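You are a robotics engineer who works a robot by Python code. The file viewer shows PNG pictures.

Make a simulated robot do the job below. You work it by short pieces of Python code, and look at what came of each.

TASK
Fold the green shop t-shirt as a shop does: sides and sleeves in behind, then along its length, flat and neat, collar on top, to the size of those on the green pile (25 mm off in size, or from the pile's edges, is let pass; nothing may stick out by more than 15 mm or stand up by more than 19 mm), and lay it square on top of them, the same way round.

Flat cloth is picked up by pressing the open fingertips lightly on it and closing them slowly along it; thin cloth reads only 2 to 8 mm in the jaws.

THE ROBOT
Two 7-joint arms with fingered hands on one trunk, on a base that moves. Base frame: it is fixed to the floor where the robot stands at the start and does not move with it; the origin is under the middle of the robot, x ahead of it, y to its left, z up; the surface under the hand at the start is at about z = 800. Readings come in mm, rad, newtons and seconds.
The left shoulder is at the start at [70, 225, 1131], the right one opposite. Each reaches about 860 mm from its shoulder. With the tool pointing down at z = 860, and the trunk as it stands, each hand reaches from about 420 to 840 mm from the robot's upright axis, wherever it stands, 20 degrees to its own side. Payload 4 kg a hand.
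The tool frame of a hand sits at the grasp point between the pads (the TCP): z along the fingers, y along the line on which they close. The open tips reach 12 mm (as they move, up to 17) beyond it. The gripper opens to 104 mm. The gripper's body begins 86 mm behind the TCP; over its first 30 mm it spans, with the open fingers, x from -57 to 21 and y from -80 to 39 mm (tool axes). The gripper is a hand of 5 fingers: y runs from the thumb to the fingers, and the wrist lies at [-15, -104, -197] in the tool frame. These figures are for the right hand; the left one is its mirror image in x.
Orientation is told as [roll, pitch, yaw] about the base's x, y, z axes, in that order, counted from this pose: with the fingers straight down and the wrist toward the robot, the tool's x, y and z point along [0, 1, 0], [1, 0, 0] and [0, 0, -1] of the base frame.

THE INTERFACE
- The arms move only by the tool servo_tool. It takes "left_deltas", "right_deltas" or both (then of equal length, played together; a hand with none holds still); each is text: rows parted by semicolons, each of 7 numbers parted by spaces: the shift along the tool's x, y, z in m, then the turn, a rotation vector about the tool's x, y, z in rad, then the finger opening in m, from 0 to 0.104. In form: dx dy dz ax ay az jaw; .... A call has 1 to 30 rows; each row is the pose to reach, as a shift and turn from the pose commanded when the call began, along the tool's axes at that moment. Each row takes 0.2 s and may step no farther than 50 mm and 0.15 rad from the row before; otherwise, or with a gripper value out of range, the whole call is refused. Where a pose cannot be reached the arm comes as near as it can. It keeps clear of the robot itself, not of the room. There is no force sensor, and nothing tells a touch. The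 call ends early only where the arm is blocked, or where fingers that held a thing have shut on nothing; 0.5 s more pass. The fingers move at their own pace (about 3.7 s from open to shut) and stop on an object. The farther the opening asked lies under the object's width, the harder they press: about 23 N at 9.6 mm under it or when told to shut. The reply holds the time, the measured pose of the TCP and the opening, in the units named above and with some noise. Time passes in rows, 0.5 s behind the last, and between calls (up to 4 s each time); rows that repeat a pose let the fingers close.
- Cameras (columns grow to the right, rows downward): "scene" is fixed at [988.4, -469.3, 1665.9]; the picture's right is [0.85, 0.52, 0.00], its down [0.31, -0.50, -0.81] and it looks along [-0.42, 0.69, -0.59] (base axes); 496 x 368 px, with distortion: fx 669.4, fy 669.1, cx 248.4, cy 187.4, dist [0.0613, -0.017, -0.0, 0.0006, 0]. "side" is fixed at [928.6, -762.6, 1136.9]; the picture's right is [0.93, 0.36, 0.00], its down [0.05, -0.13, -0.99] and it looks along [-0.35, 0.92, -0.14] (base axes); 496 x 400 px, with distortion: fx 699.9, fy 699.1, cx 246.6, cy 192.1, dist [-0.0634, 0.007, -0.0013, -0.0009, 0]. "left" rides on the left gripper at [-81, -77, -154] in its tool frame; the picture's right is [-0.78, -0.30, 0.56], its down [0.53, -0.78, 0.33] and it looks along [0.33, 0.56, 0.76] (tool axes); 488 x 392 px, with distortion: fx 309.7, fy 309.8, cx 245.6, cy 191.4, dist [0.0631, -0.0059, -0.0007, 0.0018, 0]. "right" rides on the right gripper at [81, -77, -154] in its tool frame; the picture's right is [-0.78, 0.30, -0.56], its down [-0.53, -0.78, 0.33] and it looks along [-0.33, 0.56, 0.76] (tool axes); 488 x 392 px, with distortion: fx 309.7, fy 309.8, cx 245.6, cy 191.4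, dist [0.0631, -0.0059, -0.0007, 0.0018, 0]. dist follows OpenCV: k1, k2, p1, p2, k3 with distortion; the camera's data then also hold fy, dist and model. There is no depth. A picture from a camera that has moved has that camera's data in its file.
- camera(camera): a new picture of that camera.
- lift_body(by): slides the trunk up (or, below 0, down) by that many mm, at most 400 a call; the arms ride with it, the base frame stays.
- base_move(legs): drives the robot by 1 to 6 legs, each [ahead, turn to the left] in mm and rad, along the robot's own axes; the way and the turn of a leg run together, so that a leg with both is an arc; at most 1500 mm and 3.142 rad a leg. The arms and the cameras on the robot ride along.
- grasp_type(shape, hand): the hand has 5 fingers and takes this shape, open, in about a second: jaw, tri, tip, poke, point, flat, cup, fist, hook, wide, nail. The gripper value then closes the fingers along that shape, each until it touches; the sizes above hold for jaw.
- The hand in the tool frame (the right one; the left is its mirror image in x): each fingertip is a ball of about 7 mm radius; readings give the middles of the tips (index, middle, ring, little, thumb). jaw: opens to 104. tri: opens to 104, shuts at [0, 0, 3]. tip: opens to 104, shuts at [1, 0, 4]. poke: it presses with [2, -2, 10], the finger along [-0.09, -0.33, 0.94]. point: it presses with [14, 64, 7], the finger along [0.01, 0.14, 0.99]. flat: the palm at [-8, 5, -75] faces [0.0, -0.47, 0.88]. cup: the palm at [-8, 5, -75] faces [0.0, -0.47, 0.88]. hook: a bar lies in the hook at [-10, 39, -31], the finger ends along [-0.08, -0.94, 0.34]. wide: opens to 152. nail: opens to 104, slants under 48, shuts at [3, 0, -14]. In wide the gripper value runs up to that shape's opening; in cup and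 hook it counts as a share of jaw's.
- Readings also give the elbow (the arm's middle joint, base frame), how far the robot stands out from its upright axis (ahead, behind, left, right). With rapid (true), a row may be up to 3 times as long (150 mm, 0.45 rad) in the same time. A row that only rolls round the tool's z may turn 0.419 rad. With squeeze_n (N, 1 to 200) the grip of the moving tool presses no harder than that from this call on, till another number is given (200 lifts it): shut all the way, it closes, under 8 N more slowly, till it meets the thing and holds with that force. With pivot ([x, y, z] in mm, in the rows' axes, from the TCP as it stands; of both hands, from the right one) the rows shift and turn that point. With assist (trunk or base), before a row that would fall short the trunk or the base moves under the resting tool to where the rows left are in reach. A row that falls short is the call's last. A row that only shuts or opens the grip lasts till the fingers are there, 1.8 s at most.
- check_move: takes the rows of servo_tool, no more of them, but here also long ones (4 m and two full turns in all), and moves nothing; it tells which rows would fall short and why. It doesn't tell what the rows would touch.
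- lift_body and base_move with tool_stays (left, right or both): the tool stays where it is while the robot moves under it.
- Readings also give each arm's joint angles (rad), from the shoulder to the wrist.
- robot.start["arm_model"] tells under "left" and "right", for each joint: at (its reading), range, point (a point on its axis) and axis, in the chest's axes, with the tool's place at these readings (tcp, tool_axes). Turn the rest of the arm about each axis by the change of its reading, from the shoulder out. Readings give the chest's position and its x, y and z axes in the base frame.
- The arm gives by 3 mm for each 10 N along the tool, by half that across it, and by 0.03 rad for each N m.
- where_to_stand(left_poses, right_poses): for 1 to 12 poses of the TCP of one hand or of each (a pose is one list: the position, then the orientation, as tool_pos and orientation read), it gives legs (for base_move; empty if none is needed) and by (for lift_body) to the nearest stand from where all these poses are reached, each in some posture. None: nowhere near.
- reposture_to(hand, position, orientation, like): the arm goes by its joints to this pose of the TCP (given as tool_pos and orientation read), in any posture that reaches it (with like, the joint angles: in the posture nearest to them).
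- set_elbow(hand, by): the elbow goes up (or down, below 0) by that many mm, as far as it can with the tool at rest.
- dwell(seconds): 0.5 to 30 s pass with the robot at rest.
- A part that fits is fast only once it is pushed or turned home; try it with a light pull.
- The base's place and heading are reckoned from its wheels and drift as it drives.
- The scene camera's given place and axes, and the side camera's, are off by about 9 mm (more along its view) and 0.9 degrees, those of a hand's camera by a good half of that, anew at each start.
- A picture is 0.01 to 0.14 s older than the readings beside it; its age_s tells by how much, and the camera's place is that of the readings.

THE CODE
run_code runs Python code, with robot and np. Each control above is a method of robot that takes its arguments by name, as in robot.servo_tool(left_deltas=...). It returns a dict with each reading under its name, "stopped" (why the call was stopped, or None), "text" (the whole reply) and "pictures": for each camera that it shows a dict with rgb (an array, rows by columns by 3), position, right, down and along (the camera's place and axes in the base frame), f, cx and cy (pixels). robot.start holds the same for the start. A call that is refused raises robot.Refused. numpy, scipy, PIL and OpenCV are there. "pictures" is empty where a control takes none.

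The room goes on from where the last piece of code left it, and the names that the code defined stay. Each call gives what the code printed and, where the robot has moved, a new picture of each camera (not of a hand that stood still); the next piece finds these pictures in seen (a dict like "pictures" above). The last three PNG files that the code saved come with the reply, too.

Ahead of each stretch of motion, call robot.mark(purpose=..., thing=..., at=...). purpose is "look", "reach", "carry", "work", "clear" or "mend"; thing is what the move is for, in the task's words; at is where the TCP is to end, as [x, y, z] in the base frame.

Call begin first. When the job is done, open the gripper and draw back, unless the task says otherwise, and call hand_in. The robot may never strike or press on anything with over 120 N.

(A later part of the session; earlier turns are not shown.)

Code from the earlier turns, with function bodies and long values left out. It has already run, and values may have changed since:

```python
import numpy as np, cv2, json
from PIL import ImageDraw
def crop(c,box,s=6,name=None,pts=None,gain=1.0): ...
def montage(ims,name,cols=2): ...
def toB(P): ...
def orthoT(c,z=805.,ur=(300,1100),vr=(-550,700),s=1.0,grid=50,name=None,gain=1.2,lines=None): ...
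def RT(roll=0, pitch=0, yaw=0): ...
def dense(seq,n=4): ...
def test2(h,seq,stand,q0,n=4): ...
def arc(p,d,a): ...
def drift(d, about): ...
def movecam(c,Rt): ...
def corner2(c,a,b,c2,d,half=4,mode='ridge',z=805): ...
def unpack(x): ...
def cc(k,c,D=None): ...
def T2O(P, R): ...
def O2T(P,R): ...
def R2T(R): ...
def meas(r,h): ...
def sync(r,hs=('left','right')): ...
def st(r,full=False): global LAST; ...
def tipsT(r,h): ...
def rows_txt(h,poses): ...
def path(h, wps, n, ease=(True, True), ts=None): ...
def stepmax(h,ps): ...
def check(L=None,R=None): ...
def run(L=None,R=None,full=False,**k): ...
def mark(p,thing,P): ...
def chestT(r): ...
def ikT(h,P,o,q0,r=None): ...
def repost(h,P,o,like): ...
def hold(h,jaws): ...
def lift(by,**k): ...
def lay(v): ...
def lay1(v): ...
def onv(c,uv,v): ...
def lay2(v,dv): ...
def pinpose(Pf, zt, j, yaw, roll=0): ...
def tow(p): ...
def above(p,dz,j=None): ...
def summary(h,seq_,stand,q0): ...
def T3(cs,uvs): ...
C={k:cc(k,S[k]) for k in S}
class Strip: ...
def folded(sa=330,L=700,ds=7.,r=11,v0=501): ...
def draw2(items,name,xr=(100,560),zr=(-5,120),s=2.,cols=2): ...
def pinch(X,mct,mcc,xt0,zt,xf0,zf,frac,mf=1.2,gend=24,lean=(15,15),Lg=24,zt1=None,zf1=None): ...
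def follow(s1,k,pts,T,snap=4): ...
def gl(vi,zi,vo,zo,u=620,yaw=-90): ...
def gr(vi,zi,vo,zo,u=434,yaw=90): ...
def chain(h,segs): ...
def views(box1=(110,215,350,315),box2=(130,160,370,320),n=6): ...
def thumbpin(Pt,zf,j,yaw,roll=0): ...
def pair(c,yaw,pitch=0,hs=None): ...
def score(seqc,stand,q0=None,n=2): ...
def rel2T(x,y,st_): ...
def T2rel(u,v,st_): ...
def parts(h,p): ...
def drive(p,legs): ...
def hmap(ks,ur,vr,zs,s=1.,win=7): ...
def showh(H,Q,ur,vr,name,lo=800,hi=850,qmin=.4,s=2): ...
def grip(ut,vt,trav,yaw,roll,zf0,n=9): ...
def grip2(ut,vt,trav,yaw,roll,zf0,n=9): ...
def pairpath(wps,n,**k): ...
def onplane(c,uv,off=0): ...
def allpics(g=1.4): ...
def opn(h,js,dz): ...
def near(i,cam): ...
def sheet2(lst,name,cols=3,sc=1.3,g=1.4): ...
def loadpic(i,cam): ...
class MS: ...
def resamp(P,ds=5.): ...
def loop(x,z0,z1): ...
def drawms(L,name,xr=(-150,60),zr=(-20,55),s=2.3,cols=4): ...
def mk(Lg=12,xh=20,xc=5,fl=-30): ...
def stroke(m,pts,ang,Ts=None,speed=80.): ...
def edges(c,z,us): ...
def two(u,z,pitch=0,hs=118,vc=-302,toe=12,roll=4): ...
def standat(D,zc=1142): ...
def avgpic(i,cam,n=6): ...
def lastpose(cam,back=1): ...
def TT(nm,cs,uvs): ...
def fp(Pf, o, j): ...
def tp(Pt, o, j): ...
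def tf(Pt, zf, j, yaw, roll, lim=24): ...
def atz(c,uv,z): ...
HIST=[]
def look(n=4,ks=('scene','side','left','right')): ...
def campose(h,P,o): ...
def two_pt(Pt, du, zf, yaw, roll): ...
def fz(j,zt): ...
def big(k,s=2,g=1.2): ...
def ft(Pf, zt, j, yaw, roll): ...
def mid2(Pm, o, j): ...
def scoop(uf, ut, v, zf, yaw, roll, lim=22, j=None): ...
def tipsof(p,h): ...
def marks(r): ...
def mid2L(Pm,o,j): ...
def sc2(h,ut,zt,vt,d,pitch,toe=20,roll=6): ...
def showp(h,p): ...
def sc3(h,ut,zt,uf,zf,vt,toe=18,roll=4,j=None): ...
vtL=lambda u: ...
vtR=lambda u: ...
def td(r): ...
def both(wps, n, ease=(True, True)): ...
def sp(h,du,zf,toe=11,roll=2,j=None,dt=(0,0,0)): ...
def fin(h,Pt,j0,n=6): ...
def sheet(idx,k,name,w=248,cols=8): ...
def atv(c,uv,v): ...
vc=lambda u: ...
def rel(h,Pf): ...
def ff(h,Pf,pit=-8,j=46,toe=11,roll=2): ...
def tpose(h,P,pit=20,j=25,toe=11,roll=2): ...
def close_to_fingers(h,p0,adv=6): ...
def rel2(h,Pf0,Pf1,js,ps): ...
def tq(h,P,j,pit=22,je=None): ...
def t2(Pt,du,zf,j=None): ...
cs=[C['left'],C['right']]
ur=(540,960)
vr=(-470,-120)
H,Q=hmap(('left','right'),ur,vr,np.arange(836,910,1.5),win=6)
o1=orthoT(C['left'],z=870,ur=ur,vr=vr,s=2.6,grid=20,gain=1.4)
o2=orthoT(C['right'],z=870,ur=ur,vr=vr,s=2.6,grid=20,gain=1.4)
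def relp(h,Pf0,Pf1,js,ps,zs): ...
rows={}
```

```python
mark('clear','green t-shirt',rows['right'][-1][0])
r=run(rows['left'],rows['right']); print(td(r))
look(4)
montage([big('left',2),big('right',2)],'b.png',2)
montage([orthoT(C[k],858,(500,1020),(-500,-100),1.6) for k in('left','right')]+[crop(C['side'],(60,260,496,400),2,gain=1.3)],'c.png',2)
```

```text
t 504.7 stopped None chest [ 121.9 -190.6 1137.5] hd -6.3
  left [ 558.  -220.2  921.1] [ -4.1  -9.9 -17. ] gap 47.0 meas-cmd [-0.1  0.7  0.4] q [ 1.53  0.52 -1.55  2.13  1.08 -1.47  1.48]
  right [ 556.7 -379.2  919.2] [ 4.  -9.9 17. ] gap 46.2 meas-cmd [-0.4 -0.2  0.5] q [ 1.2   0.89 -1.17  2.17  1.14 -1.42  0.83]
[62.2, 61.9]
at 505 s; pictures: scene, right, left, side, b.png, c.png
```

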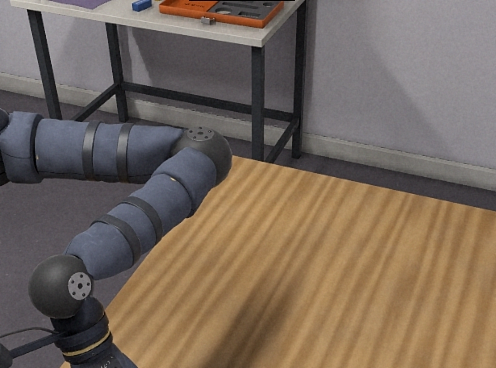

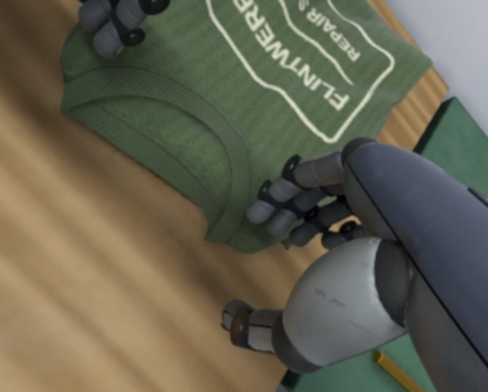

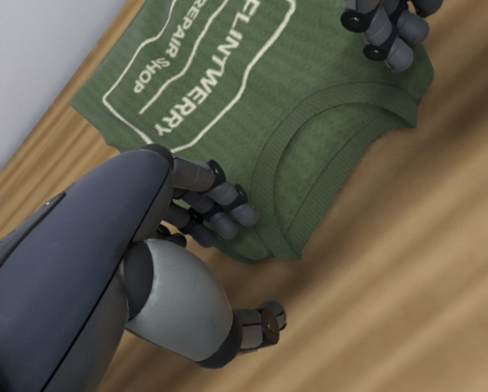

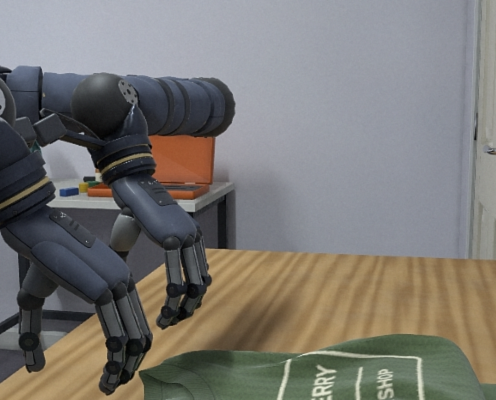

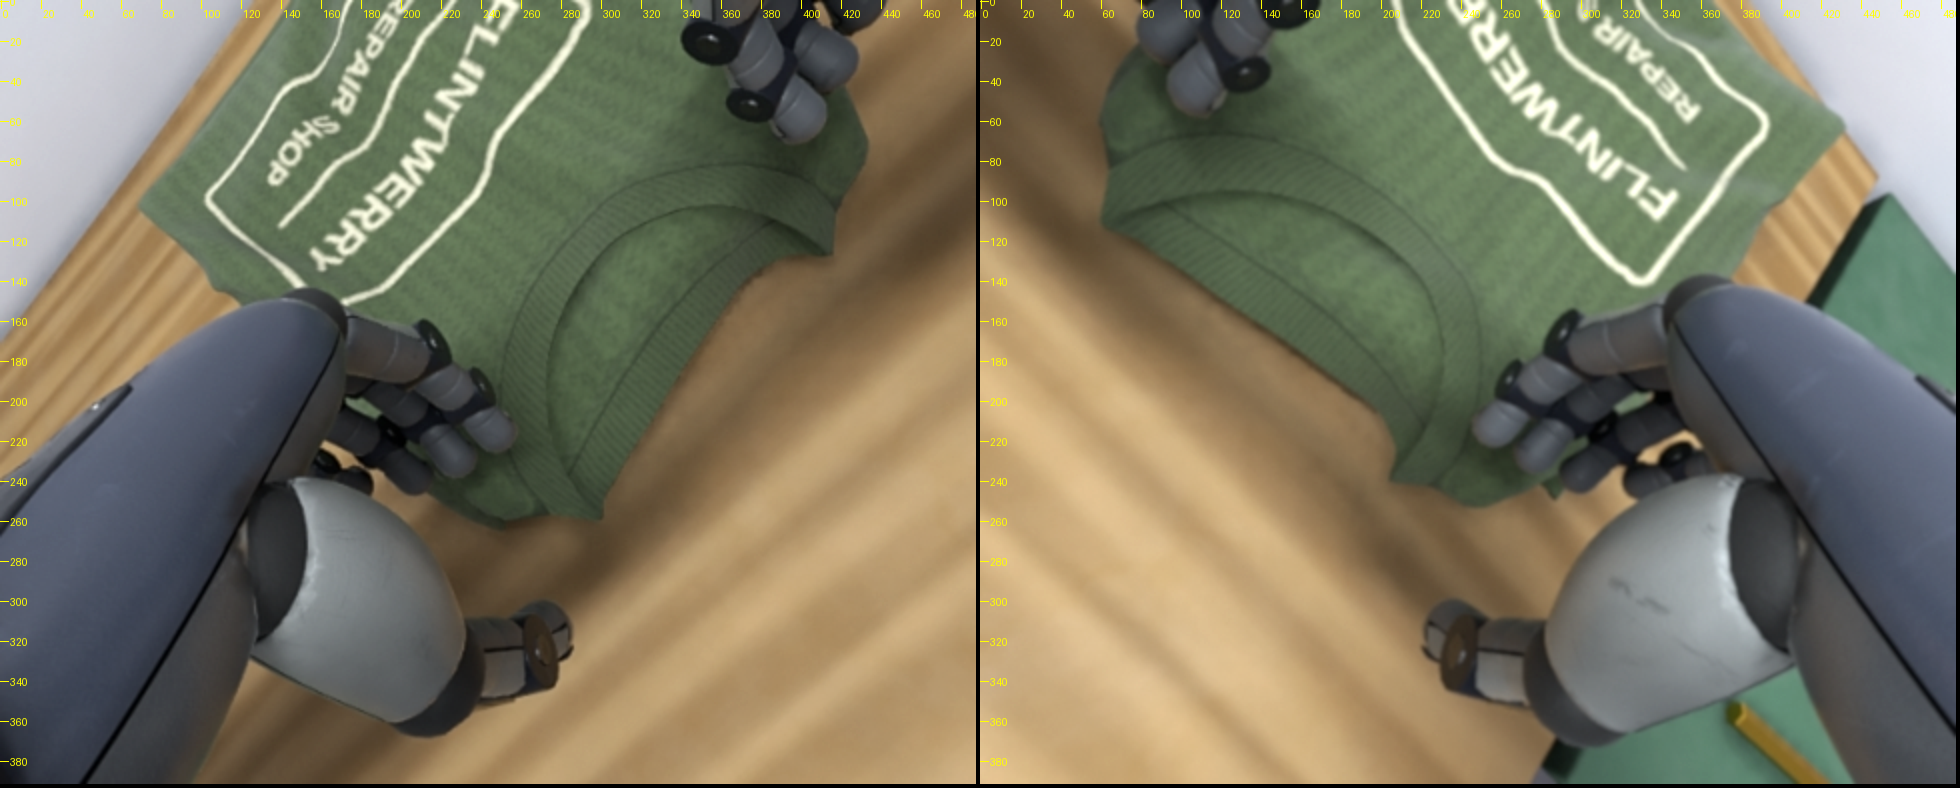

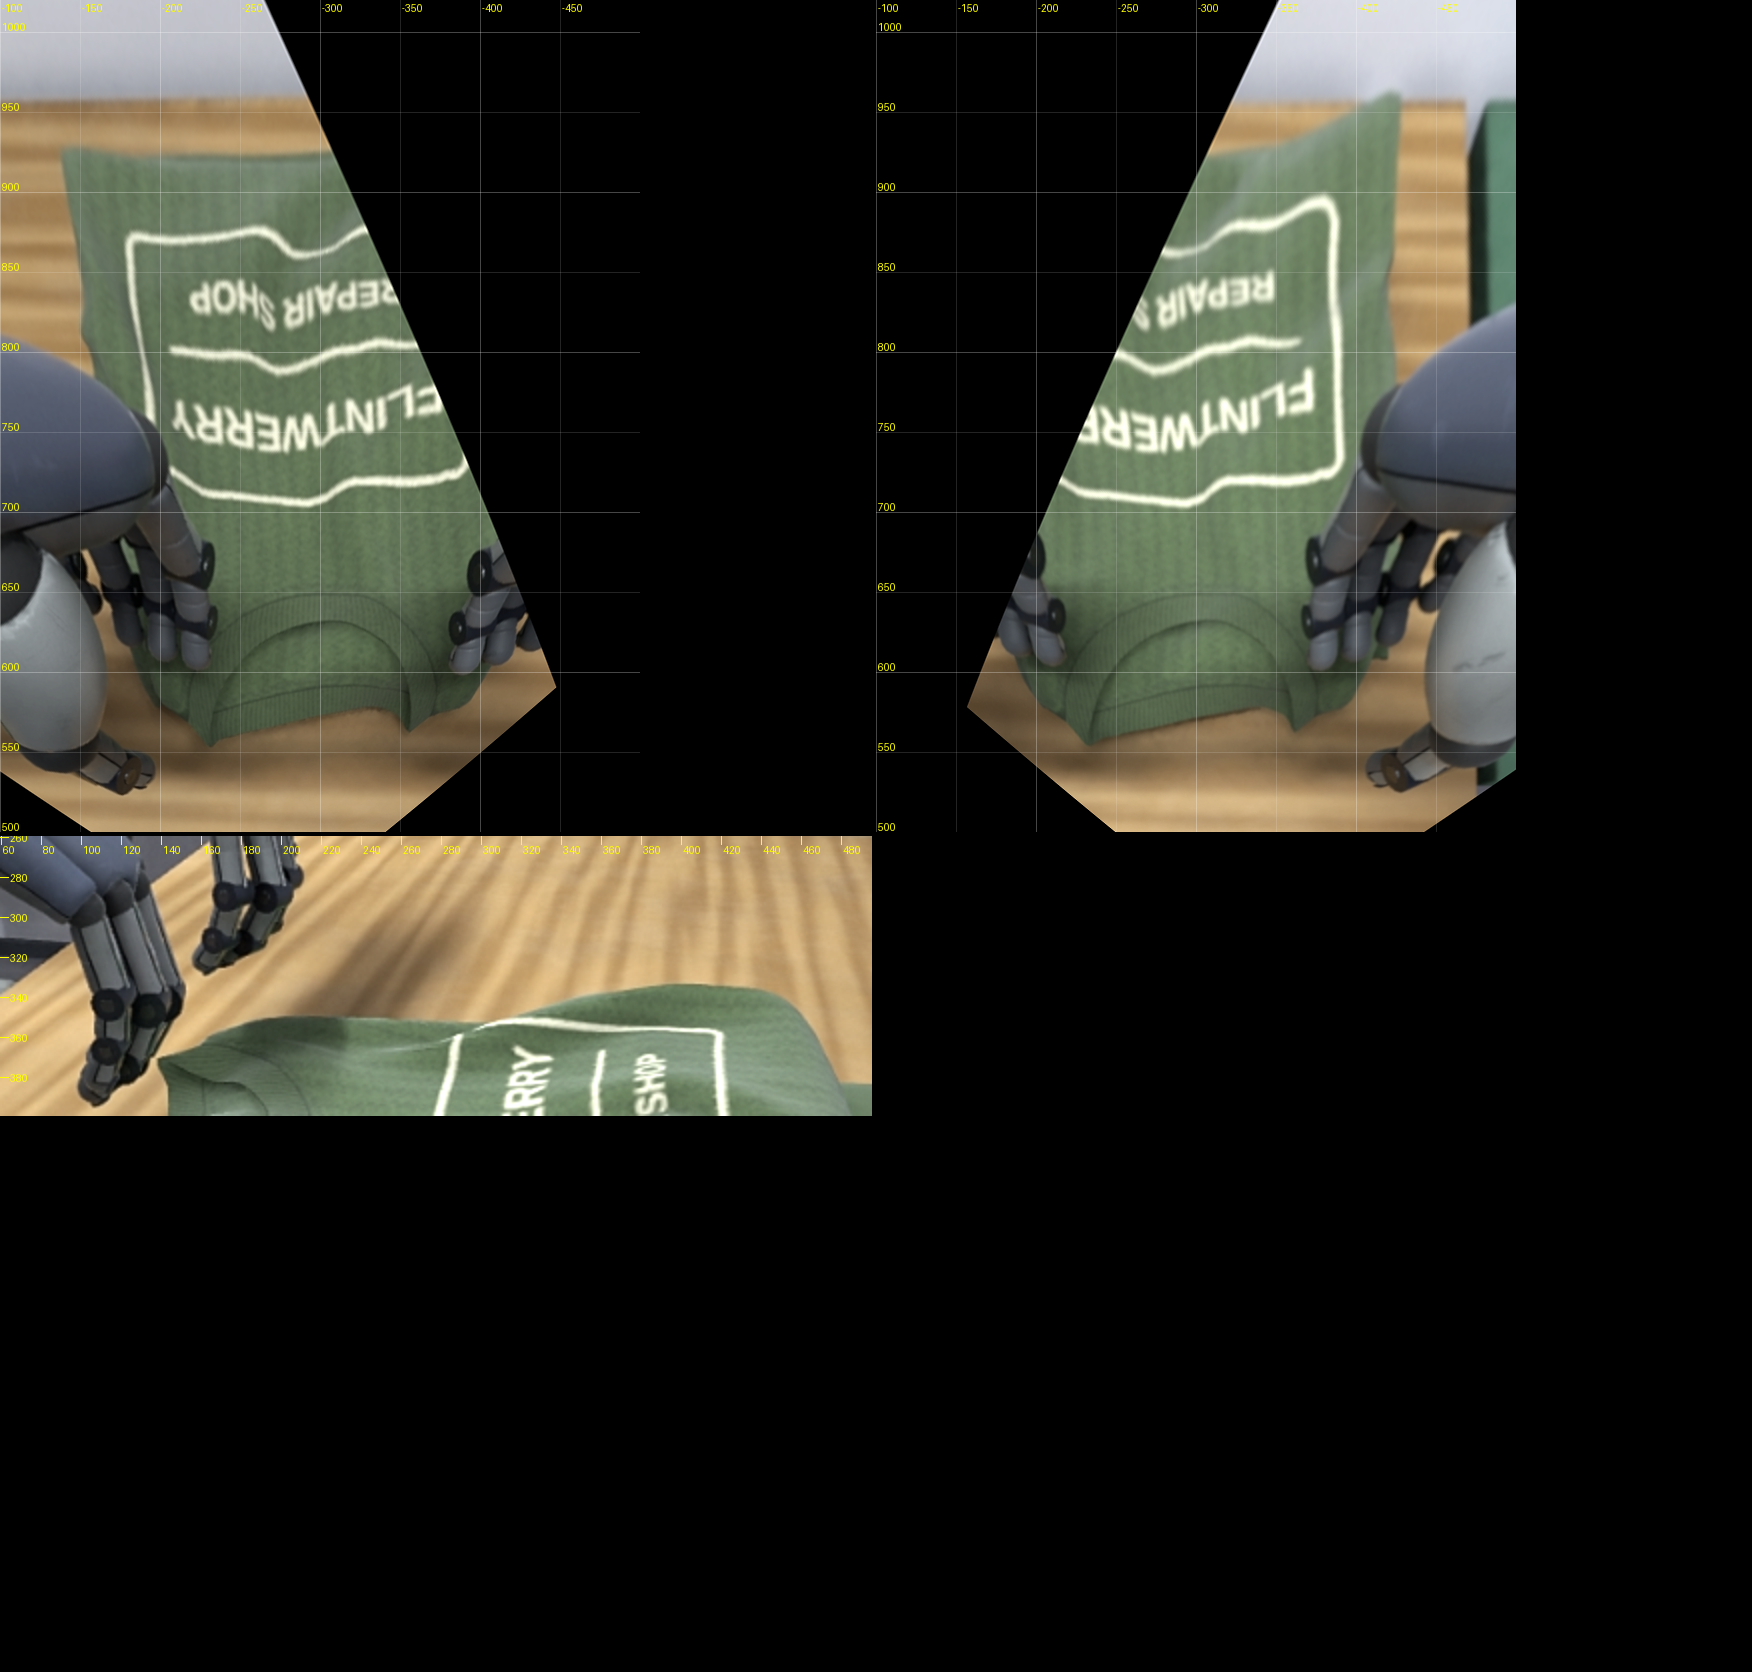

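```python
mark('reach','green t-shirt fold end',(800,-380,1010))
r=robot.base_move(legs=[[70,0]]); st(r); sync(r)
L,R=both([(700,700,-293,90,985,-10,13,4,55),(800,800,-290,96,1015,-10,10,4,60)],8)
check(L,R)
r=run(L,R)
look(4)
montage([big('left',2),big('right',2)],'b.png',2)
montage([orthoT(C[k],865,(520,1020),(-500,-100),1.8) for k in('left','right')],'c.png',2)
```

```text
t 506.6 stopped None chest [ 190.2 -198.7 1137.6] hd -6.4
  left [ 626.1 -229.1  921.4] [ -4.   -9.9 -17. ] gap 47.0 meas-cmd [68.  -8.2  0.7] q [ 1.53  0.52 -1.55  2.13  1.08 -1.47  1.48]
  right [ 625.3 -387.2  919.4] [ 4.  -9.9 17. ] gap 46.2 meas-cmd [68.2 -8.1  0.7] q [ 1.2   0.89 -1.17  2.17  1.14 -1.42  0.83]
left 8 rows, max step 39.9 mm 0.026 rad
right 8 rows, max step 39.7 mm 0.026 rad
every row is in reach
left fingertips at the last pose, as now bent (base frame): [[857.0, -62.0, 1005.0], [857.0, -45.0, 1004.0], [858.0, -28.0, 1007.0], [861.0, -12.0, 1017.0], [795.0, -56.0, 1017.0]]
right fingertips at the last pose, as now bent (base frame): [[885.0, -229.0, 1005.0], [890.0, -245.0, 1004.0], [897.0, -261.0, 1007.0], [906.0, -275.0, 1017.0], [830.0, -255.0, 1017.0]]
t 508.8 stopped None chest [ 191.8 -198.9 1136.9] hd -6.4
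  left [ 801.2 -194.6 1013.8] [ -4.2 -10.1 -10.1] gap 57.7 meas-cmd [ 1.2 -0.6 -1.2] q [ 1.66  0.49 -1.44  1.52  1.29 -1.44  1.01]
  right [ 801.1 -385.8 1014.1] [  4.2 -10.2  10. ] gap 58.1 meas-cmd [ 1.1  0.2 -0.9] q [ 1.48  0.52 -1.14  1.42  1.23 -1.5   0.57]
at 509 s; pictures: scene, right, left, side, b.png, c.png
```

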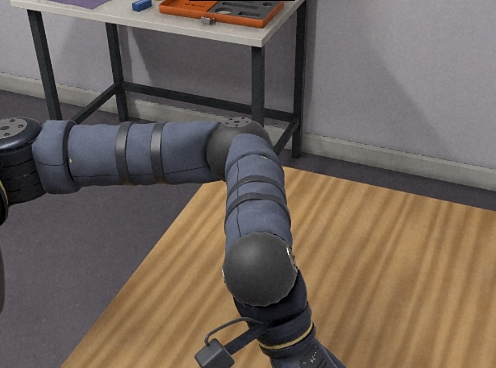

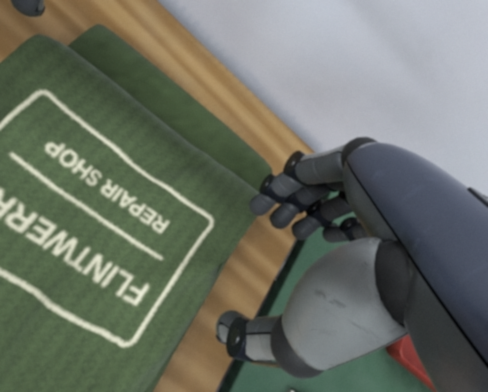

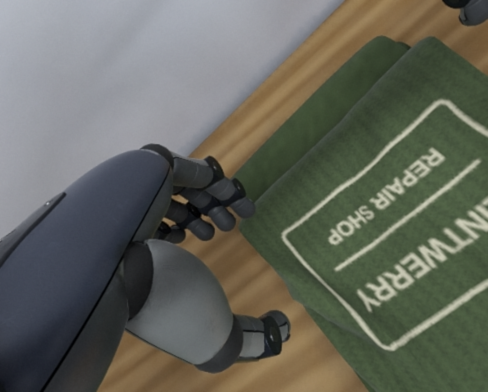

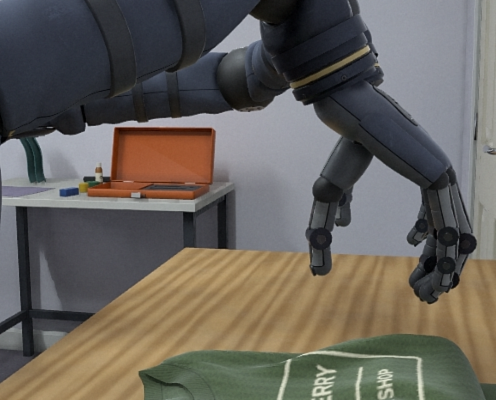

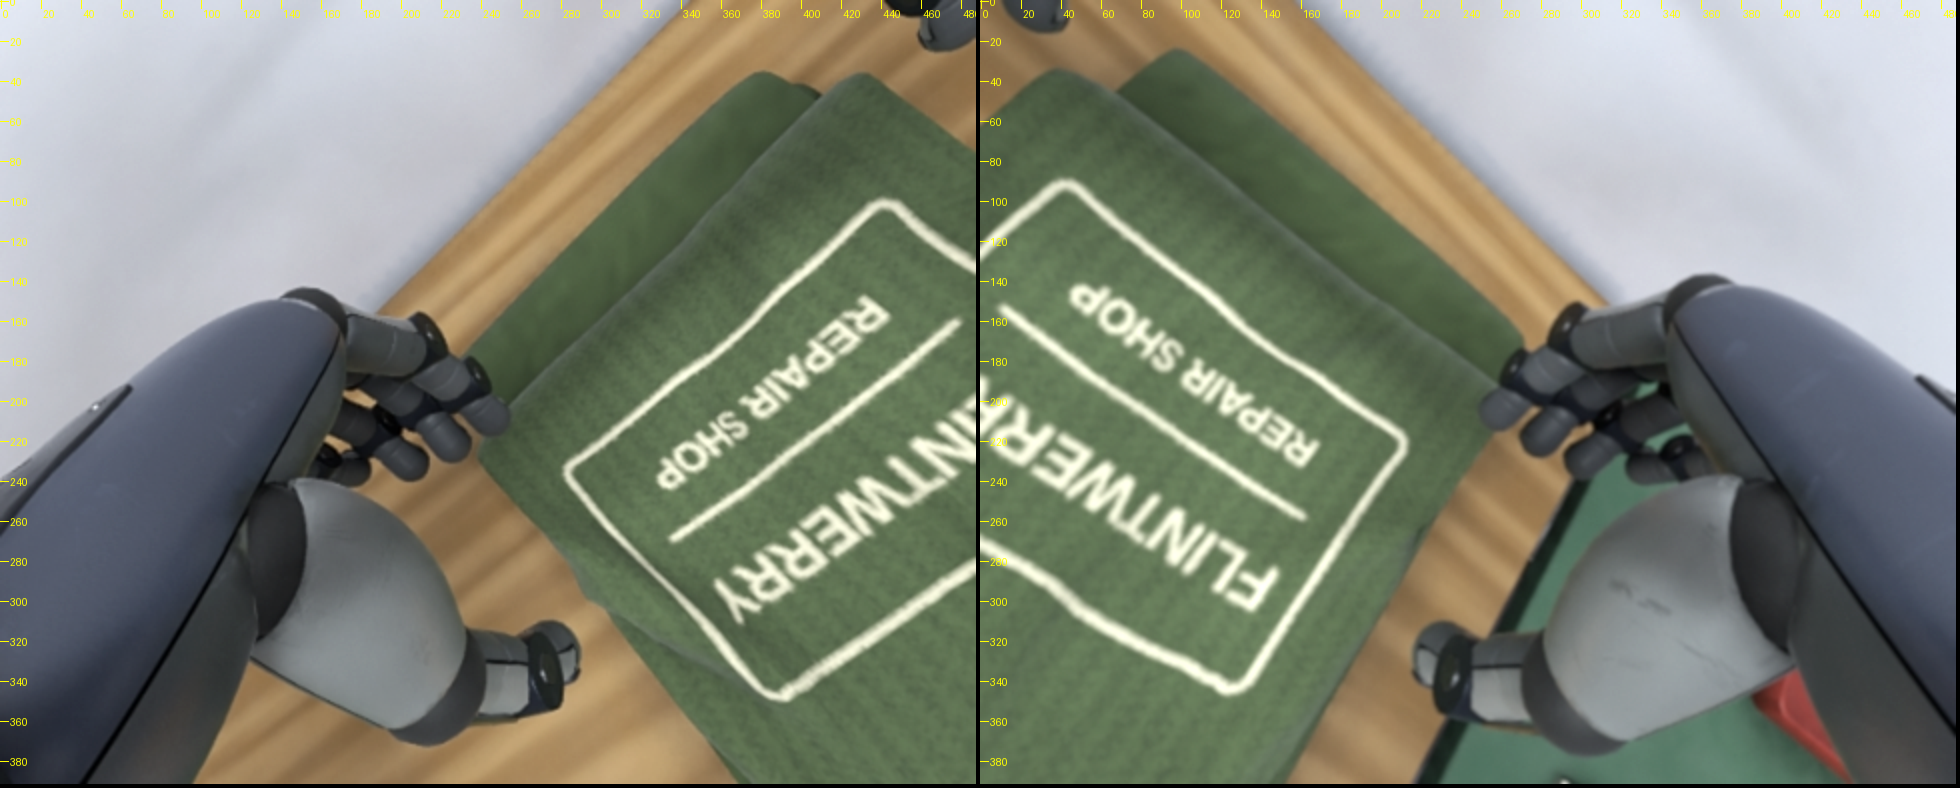

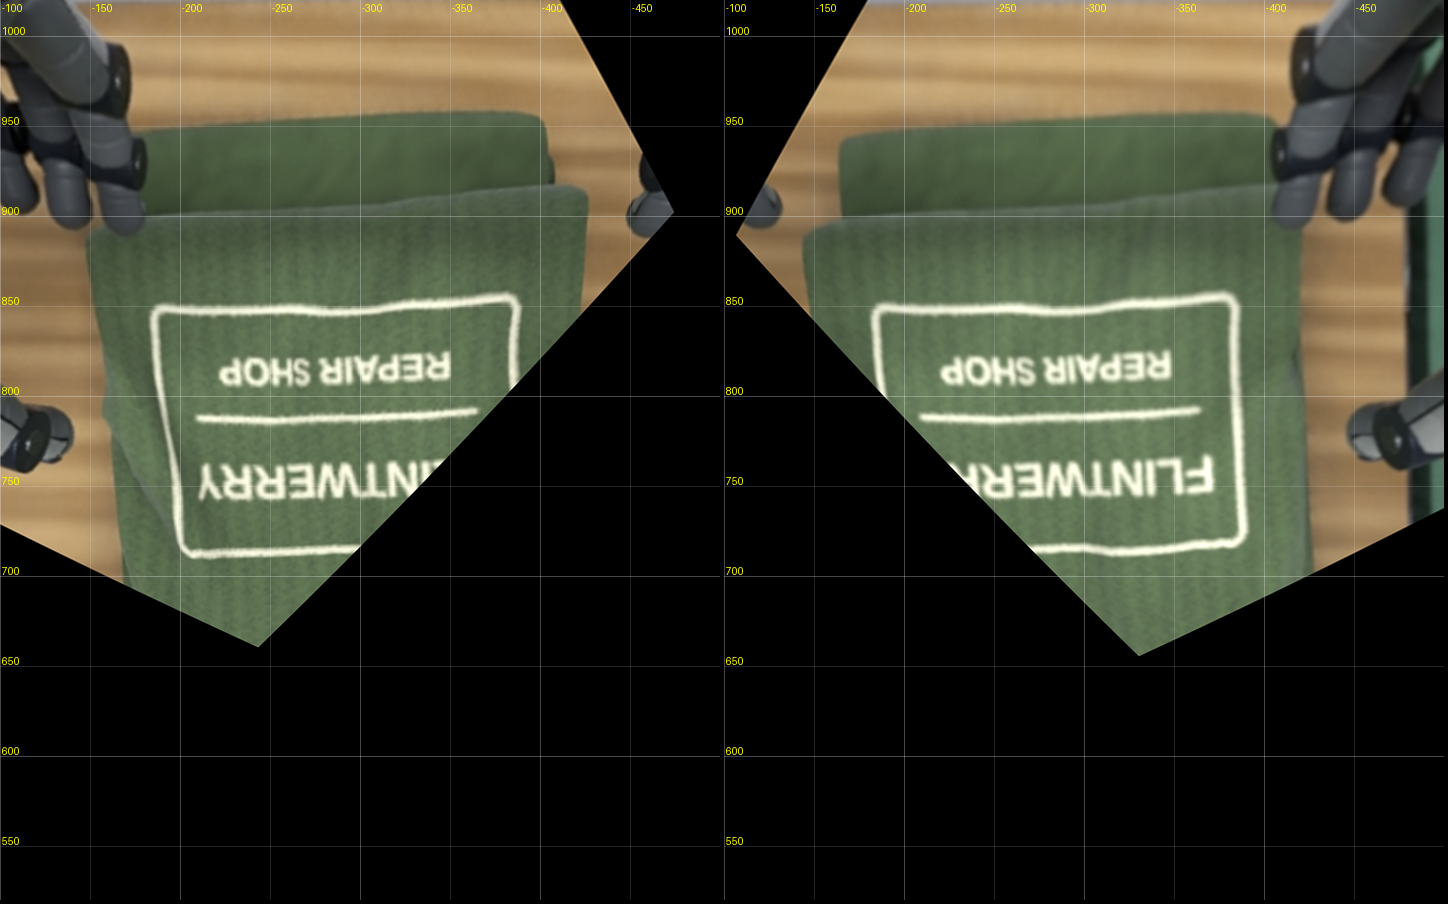

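```python
C24=dict(C)
ur,vr=(680,1000),(-450,-130)
H,Q=hmap(('left','right'),ur,vr,np.arange(832,910,1.),win=6)
a=showh(H,Q,ur,vr,None,840,900,.4,3)
montage([a,orthoT(C['left'],839,(830,1010),(-450,-130),3),],'a.png',2)
montage([orthoT(C['left'],880,(680,1000),(-450,-130),3,gain=1.5),orthoT(C['right'],880,(680,1000),(-450,-130),3,gain=1.5)],'b.png',2)
Lc,Rc=C['left'],C['right']
TT('print farL',[Lc,Rc],[(283,235),(42,90)])
TT('print farR',[Lc,Rc],[(441,99),(213,220)])
TT('midL',[Lc,Rc],[(335,269),(10,153)])
TT('midR',[Lc,Rc],[(479,160),(162,259)])
montage([crop(Lc,(200,170,330,340),5,gain=1.5),crop(Rc,(0,10,130,180),5,gain=1.5),crop(Lc,(358,10,488,180),5,gain=1.5)],'c.png',3)
```

```text
print farL [ 843.7 -189.8  878.4] [[-0.2, -0.3], [-0.3, 0.3]]
print farR [ 849.2 -378.9  883. ] [[-0.0, -0.0], [-0.0, 0.0]]
midL [ 788.  -209.8  867.9] [[-0.0, -0.0], [-0.0, 0.0]]
midR [ 791.7 -364.1  867.6] [[-0.3, -0.3], [-0.2, 0.2]]
at 509 s; pictures: a.png, b.png, c.png
```

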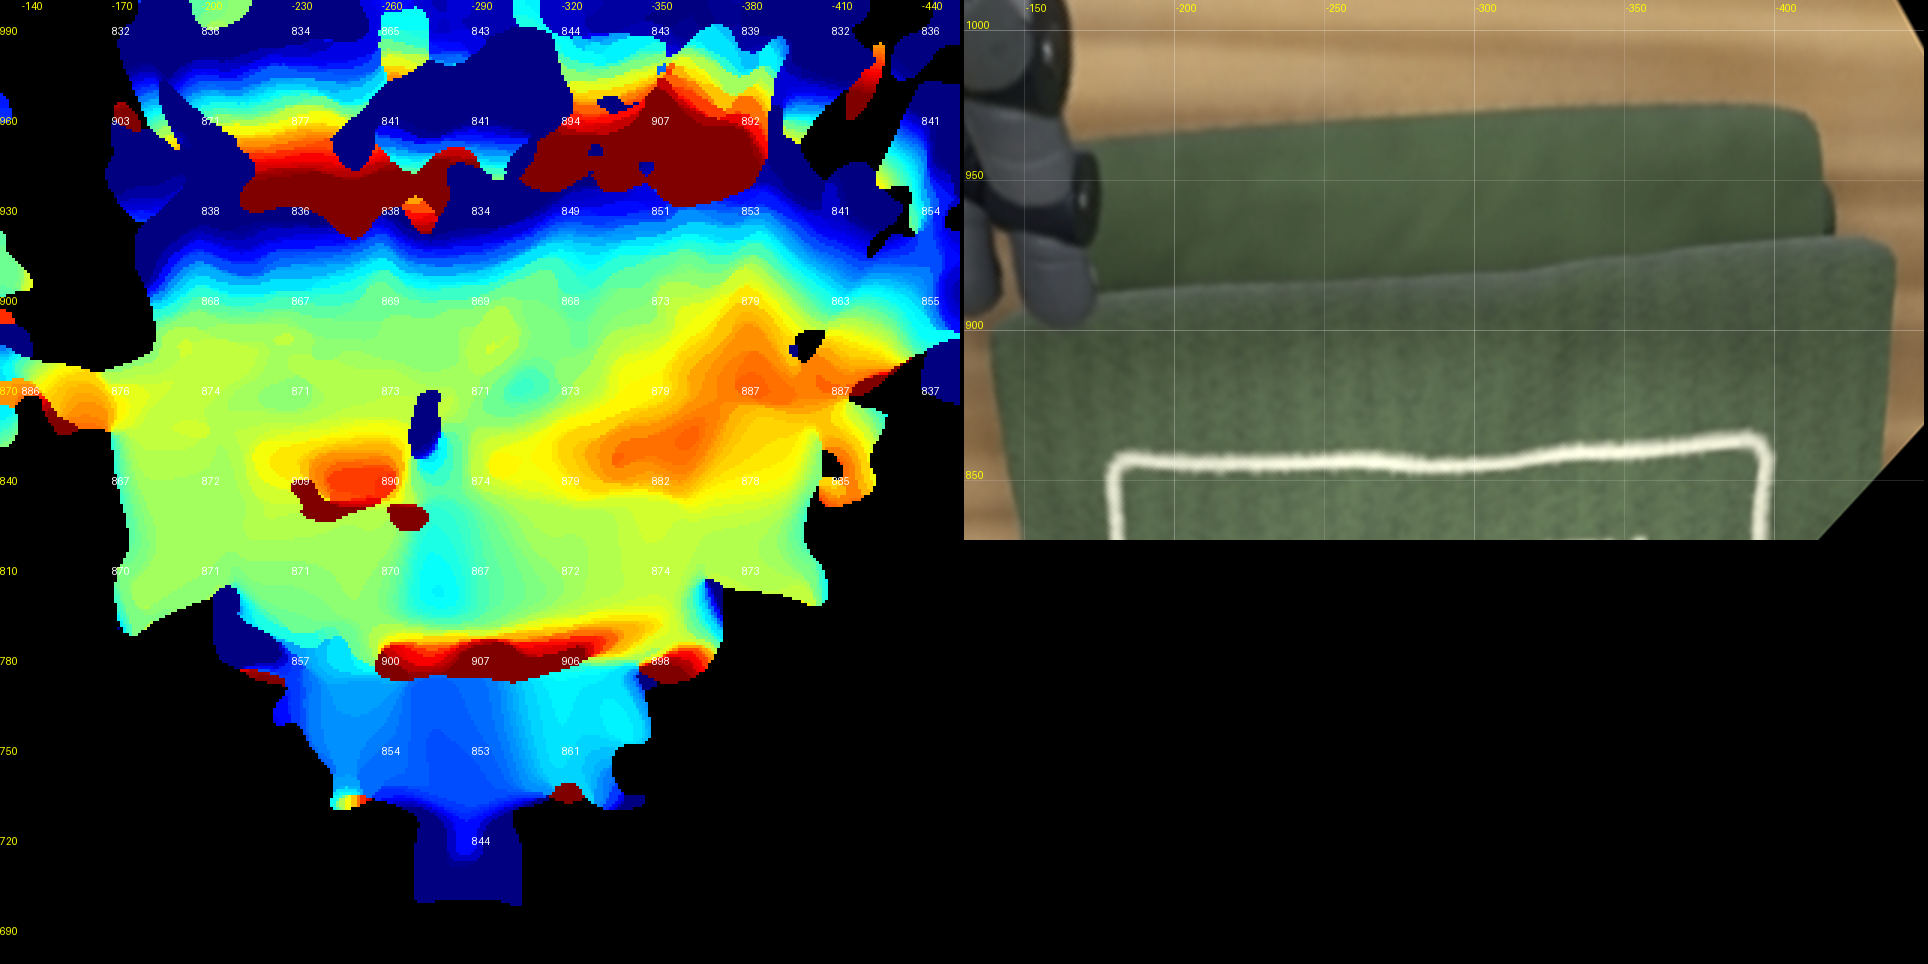

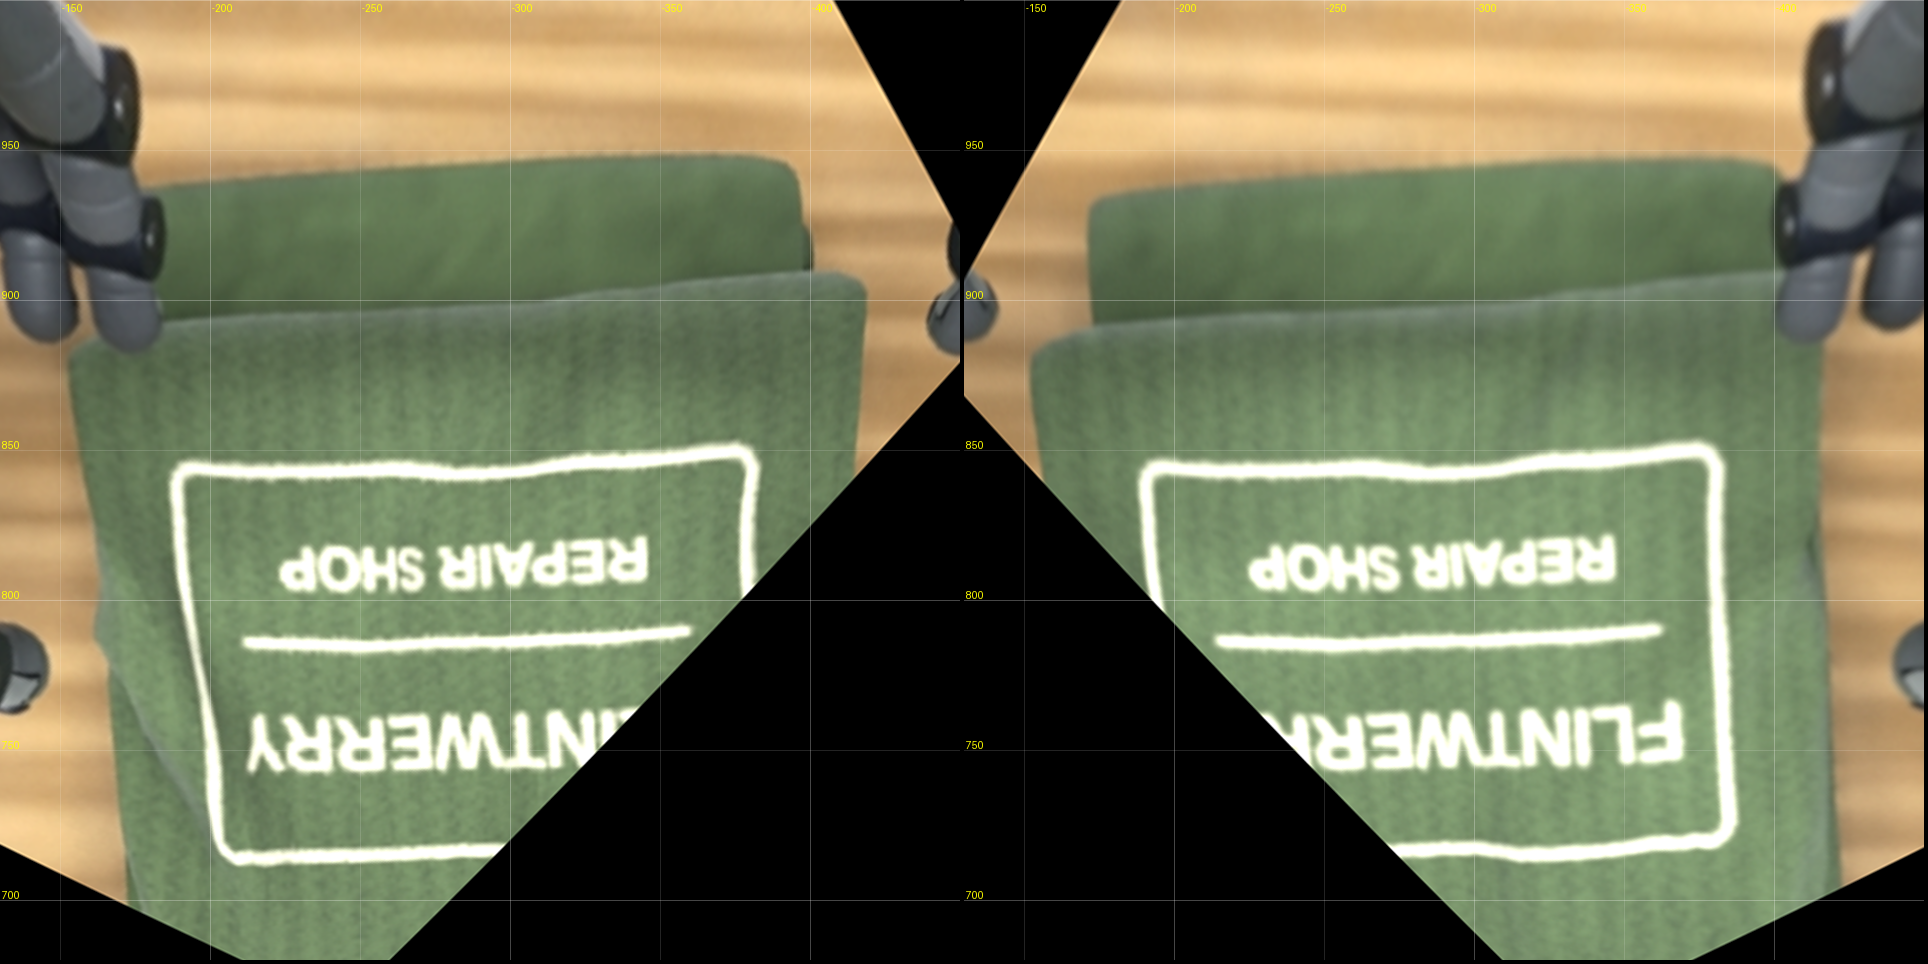

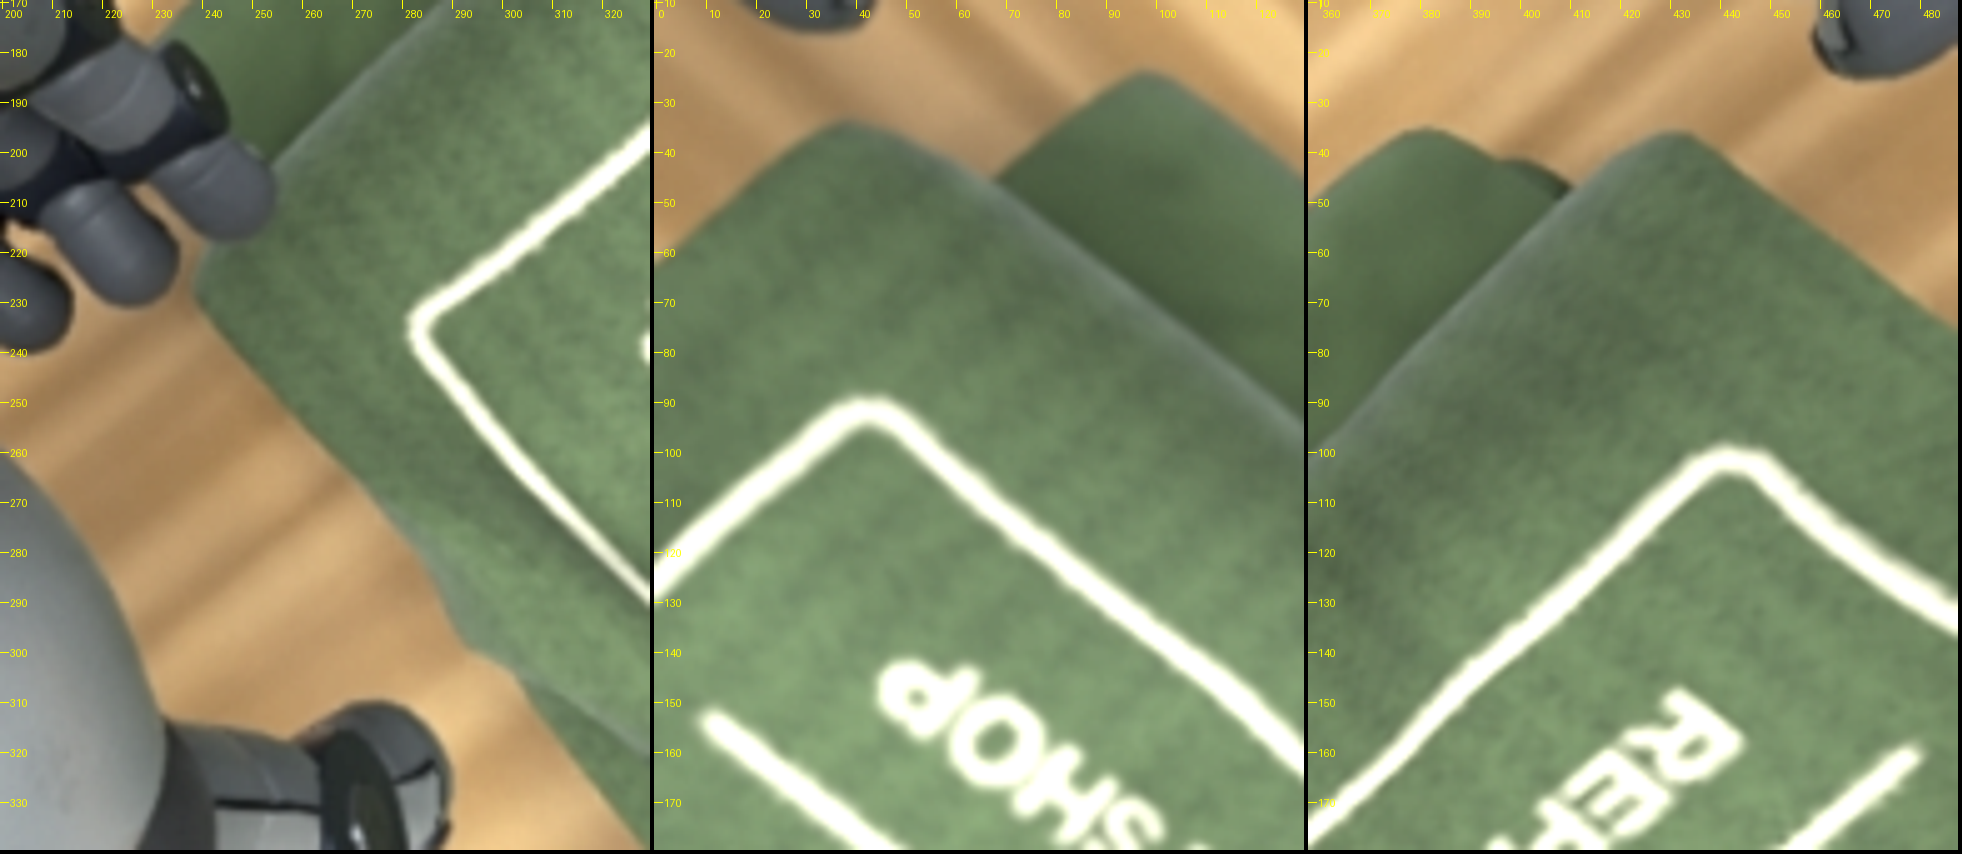

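```python
print(len(HIST))
idx=list(range(max(0,len(HIST)-24),len(HIST)))
ims=[]
for i in idx:
    I=crop(HIST[i]['side'],(0,230,496,400),1,gain=1.3); ImageDraw.Draw(I).text((30,20),str(i),fill='red'); ims.append(I)
montage(ims,'a.png',3)
ims=[]
for i in idx:
    I=crop(HIST[i]['right'],(0,0,488,392),1,gain=1.3).resize((325,261)); ImageDraw.Draw(I).text((30,20),str(i),fill='red'); ims.append(I)
montage(ims,'b.png',6)
```

```text
90
at 509 s; pictures: a.png, b.png
```

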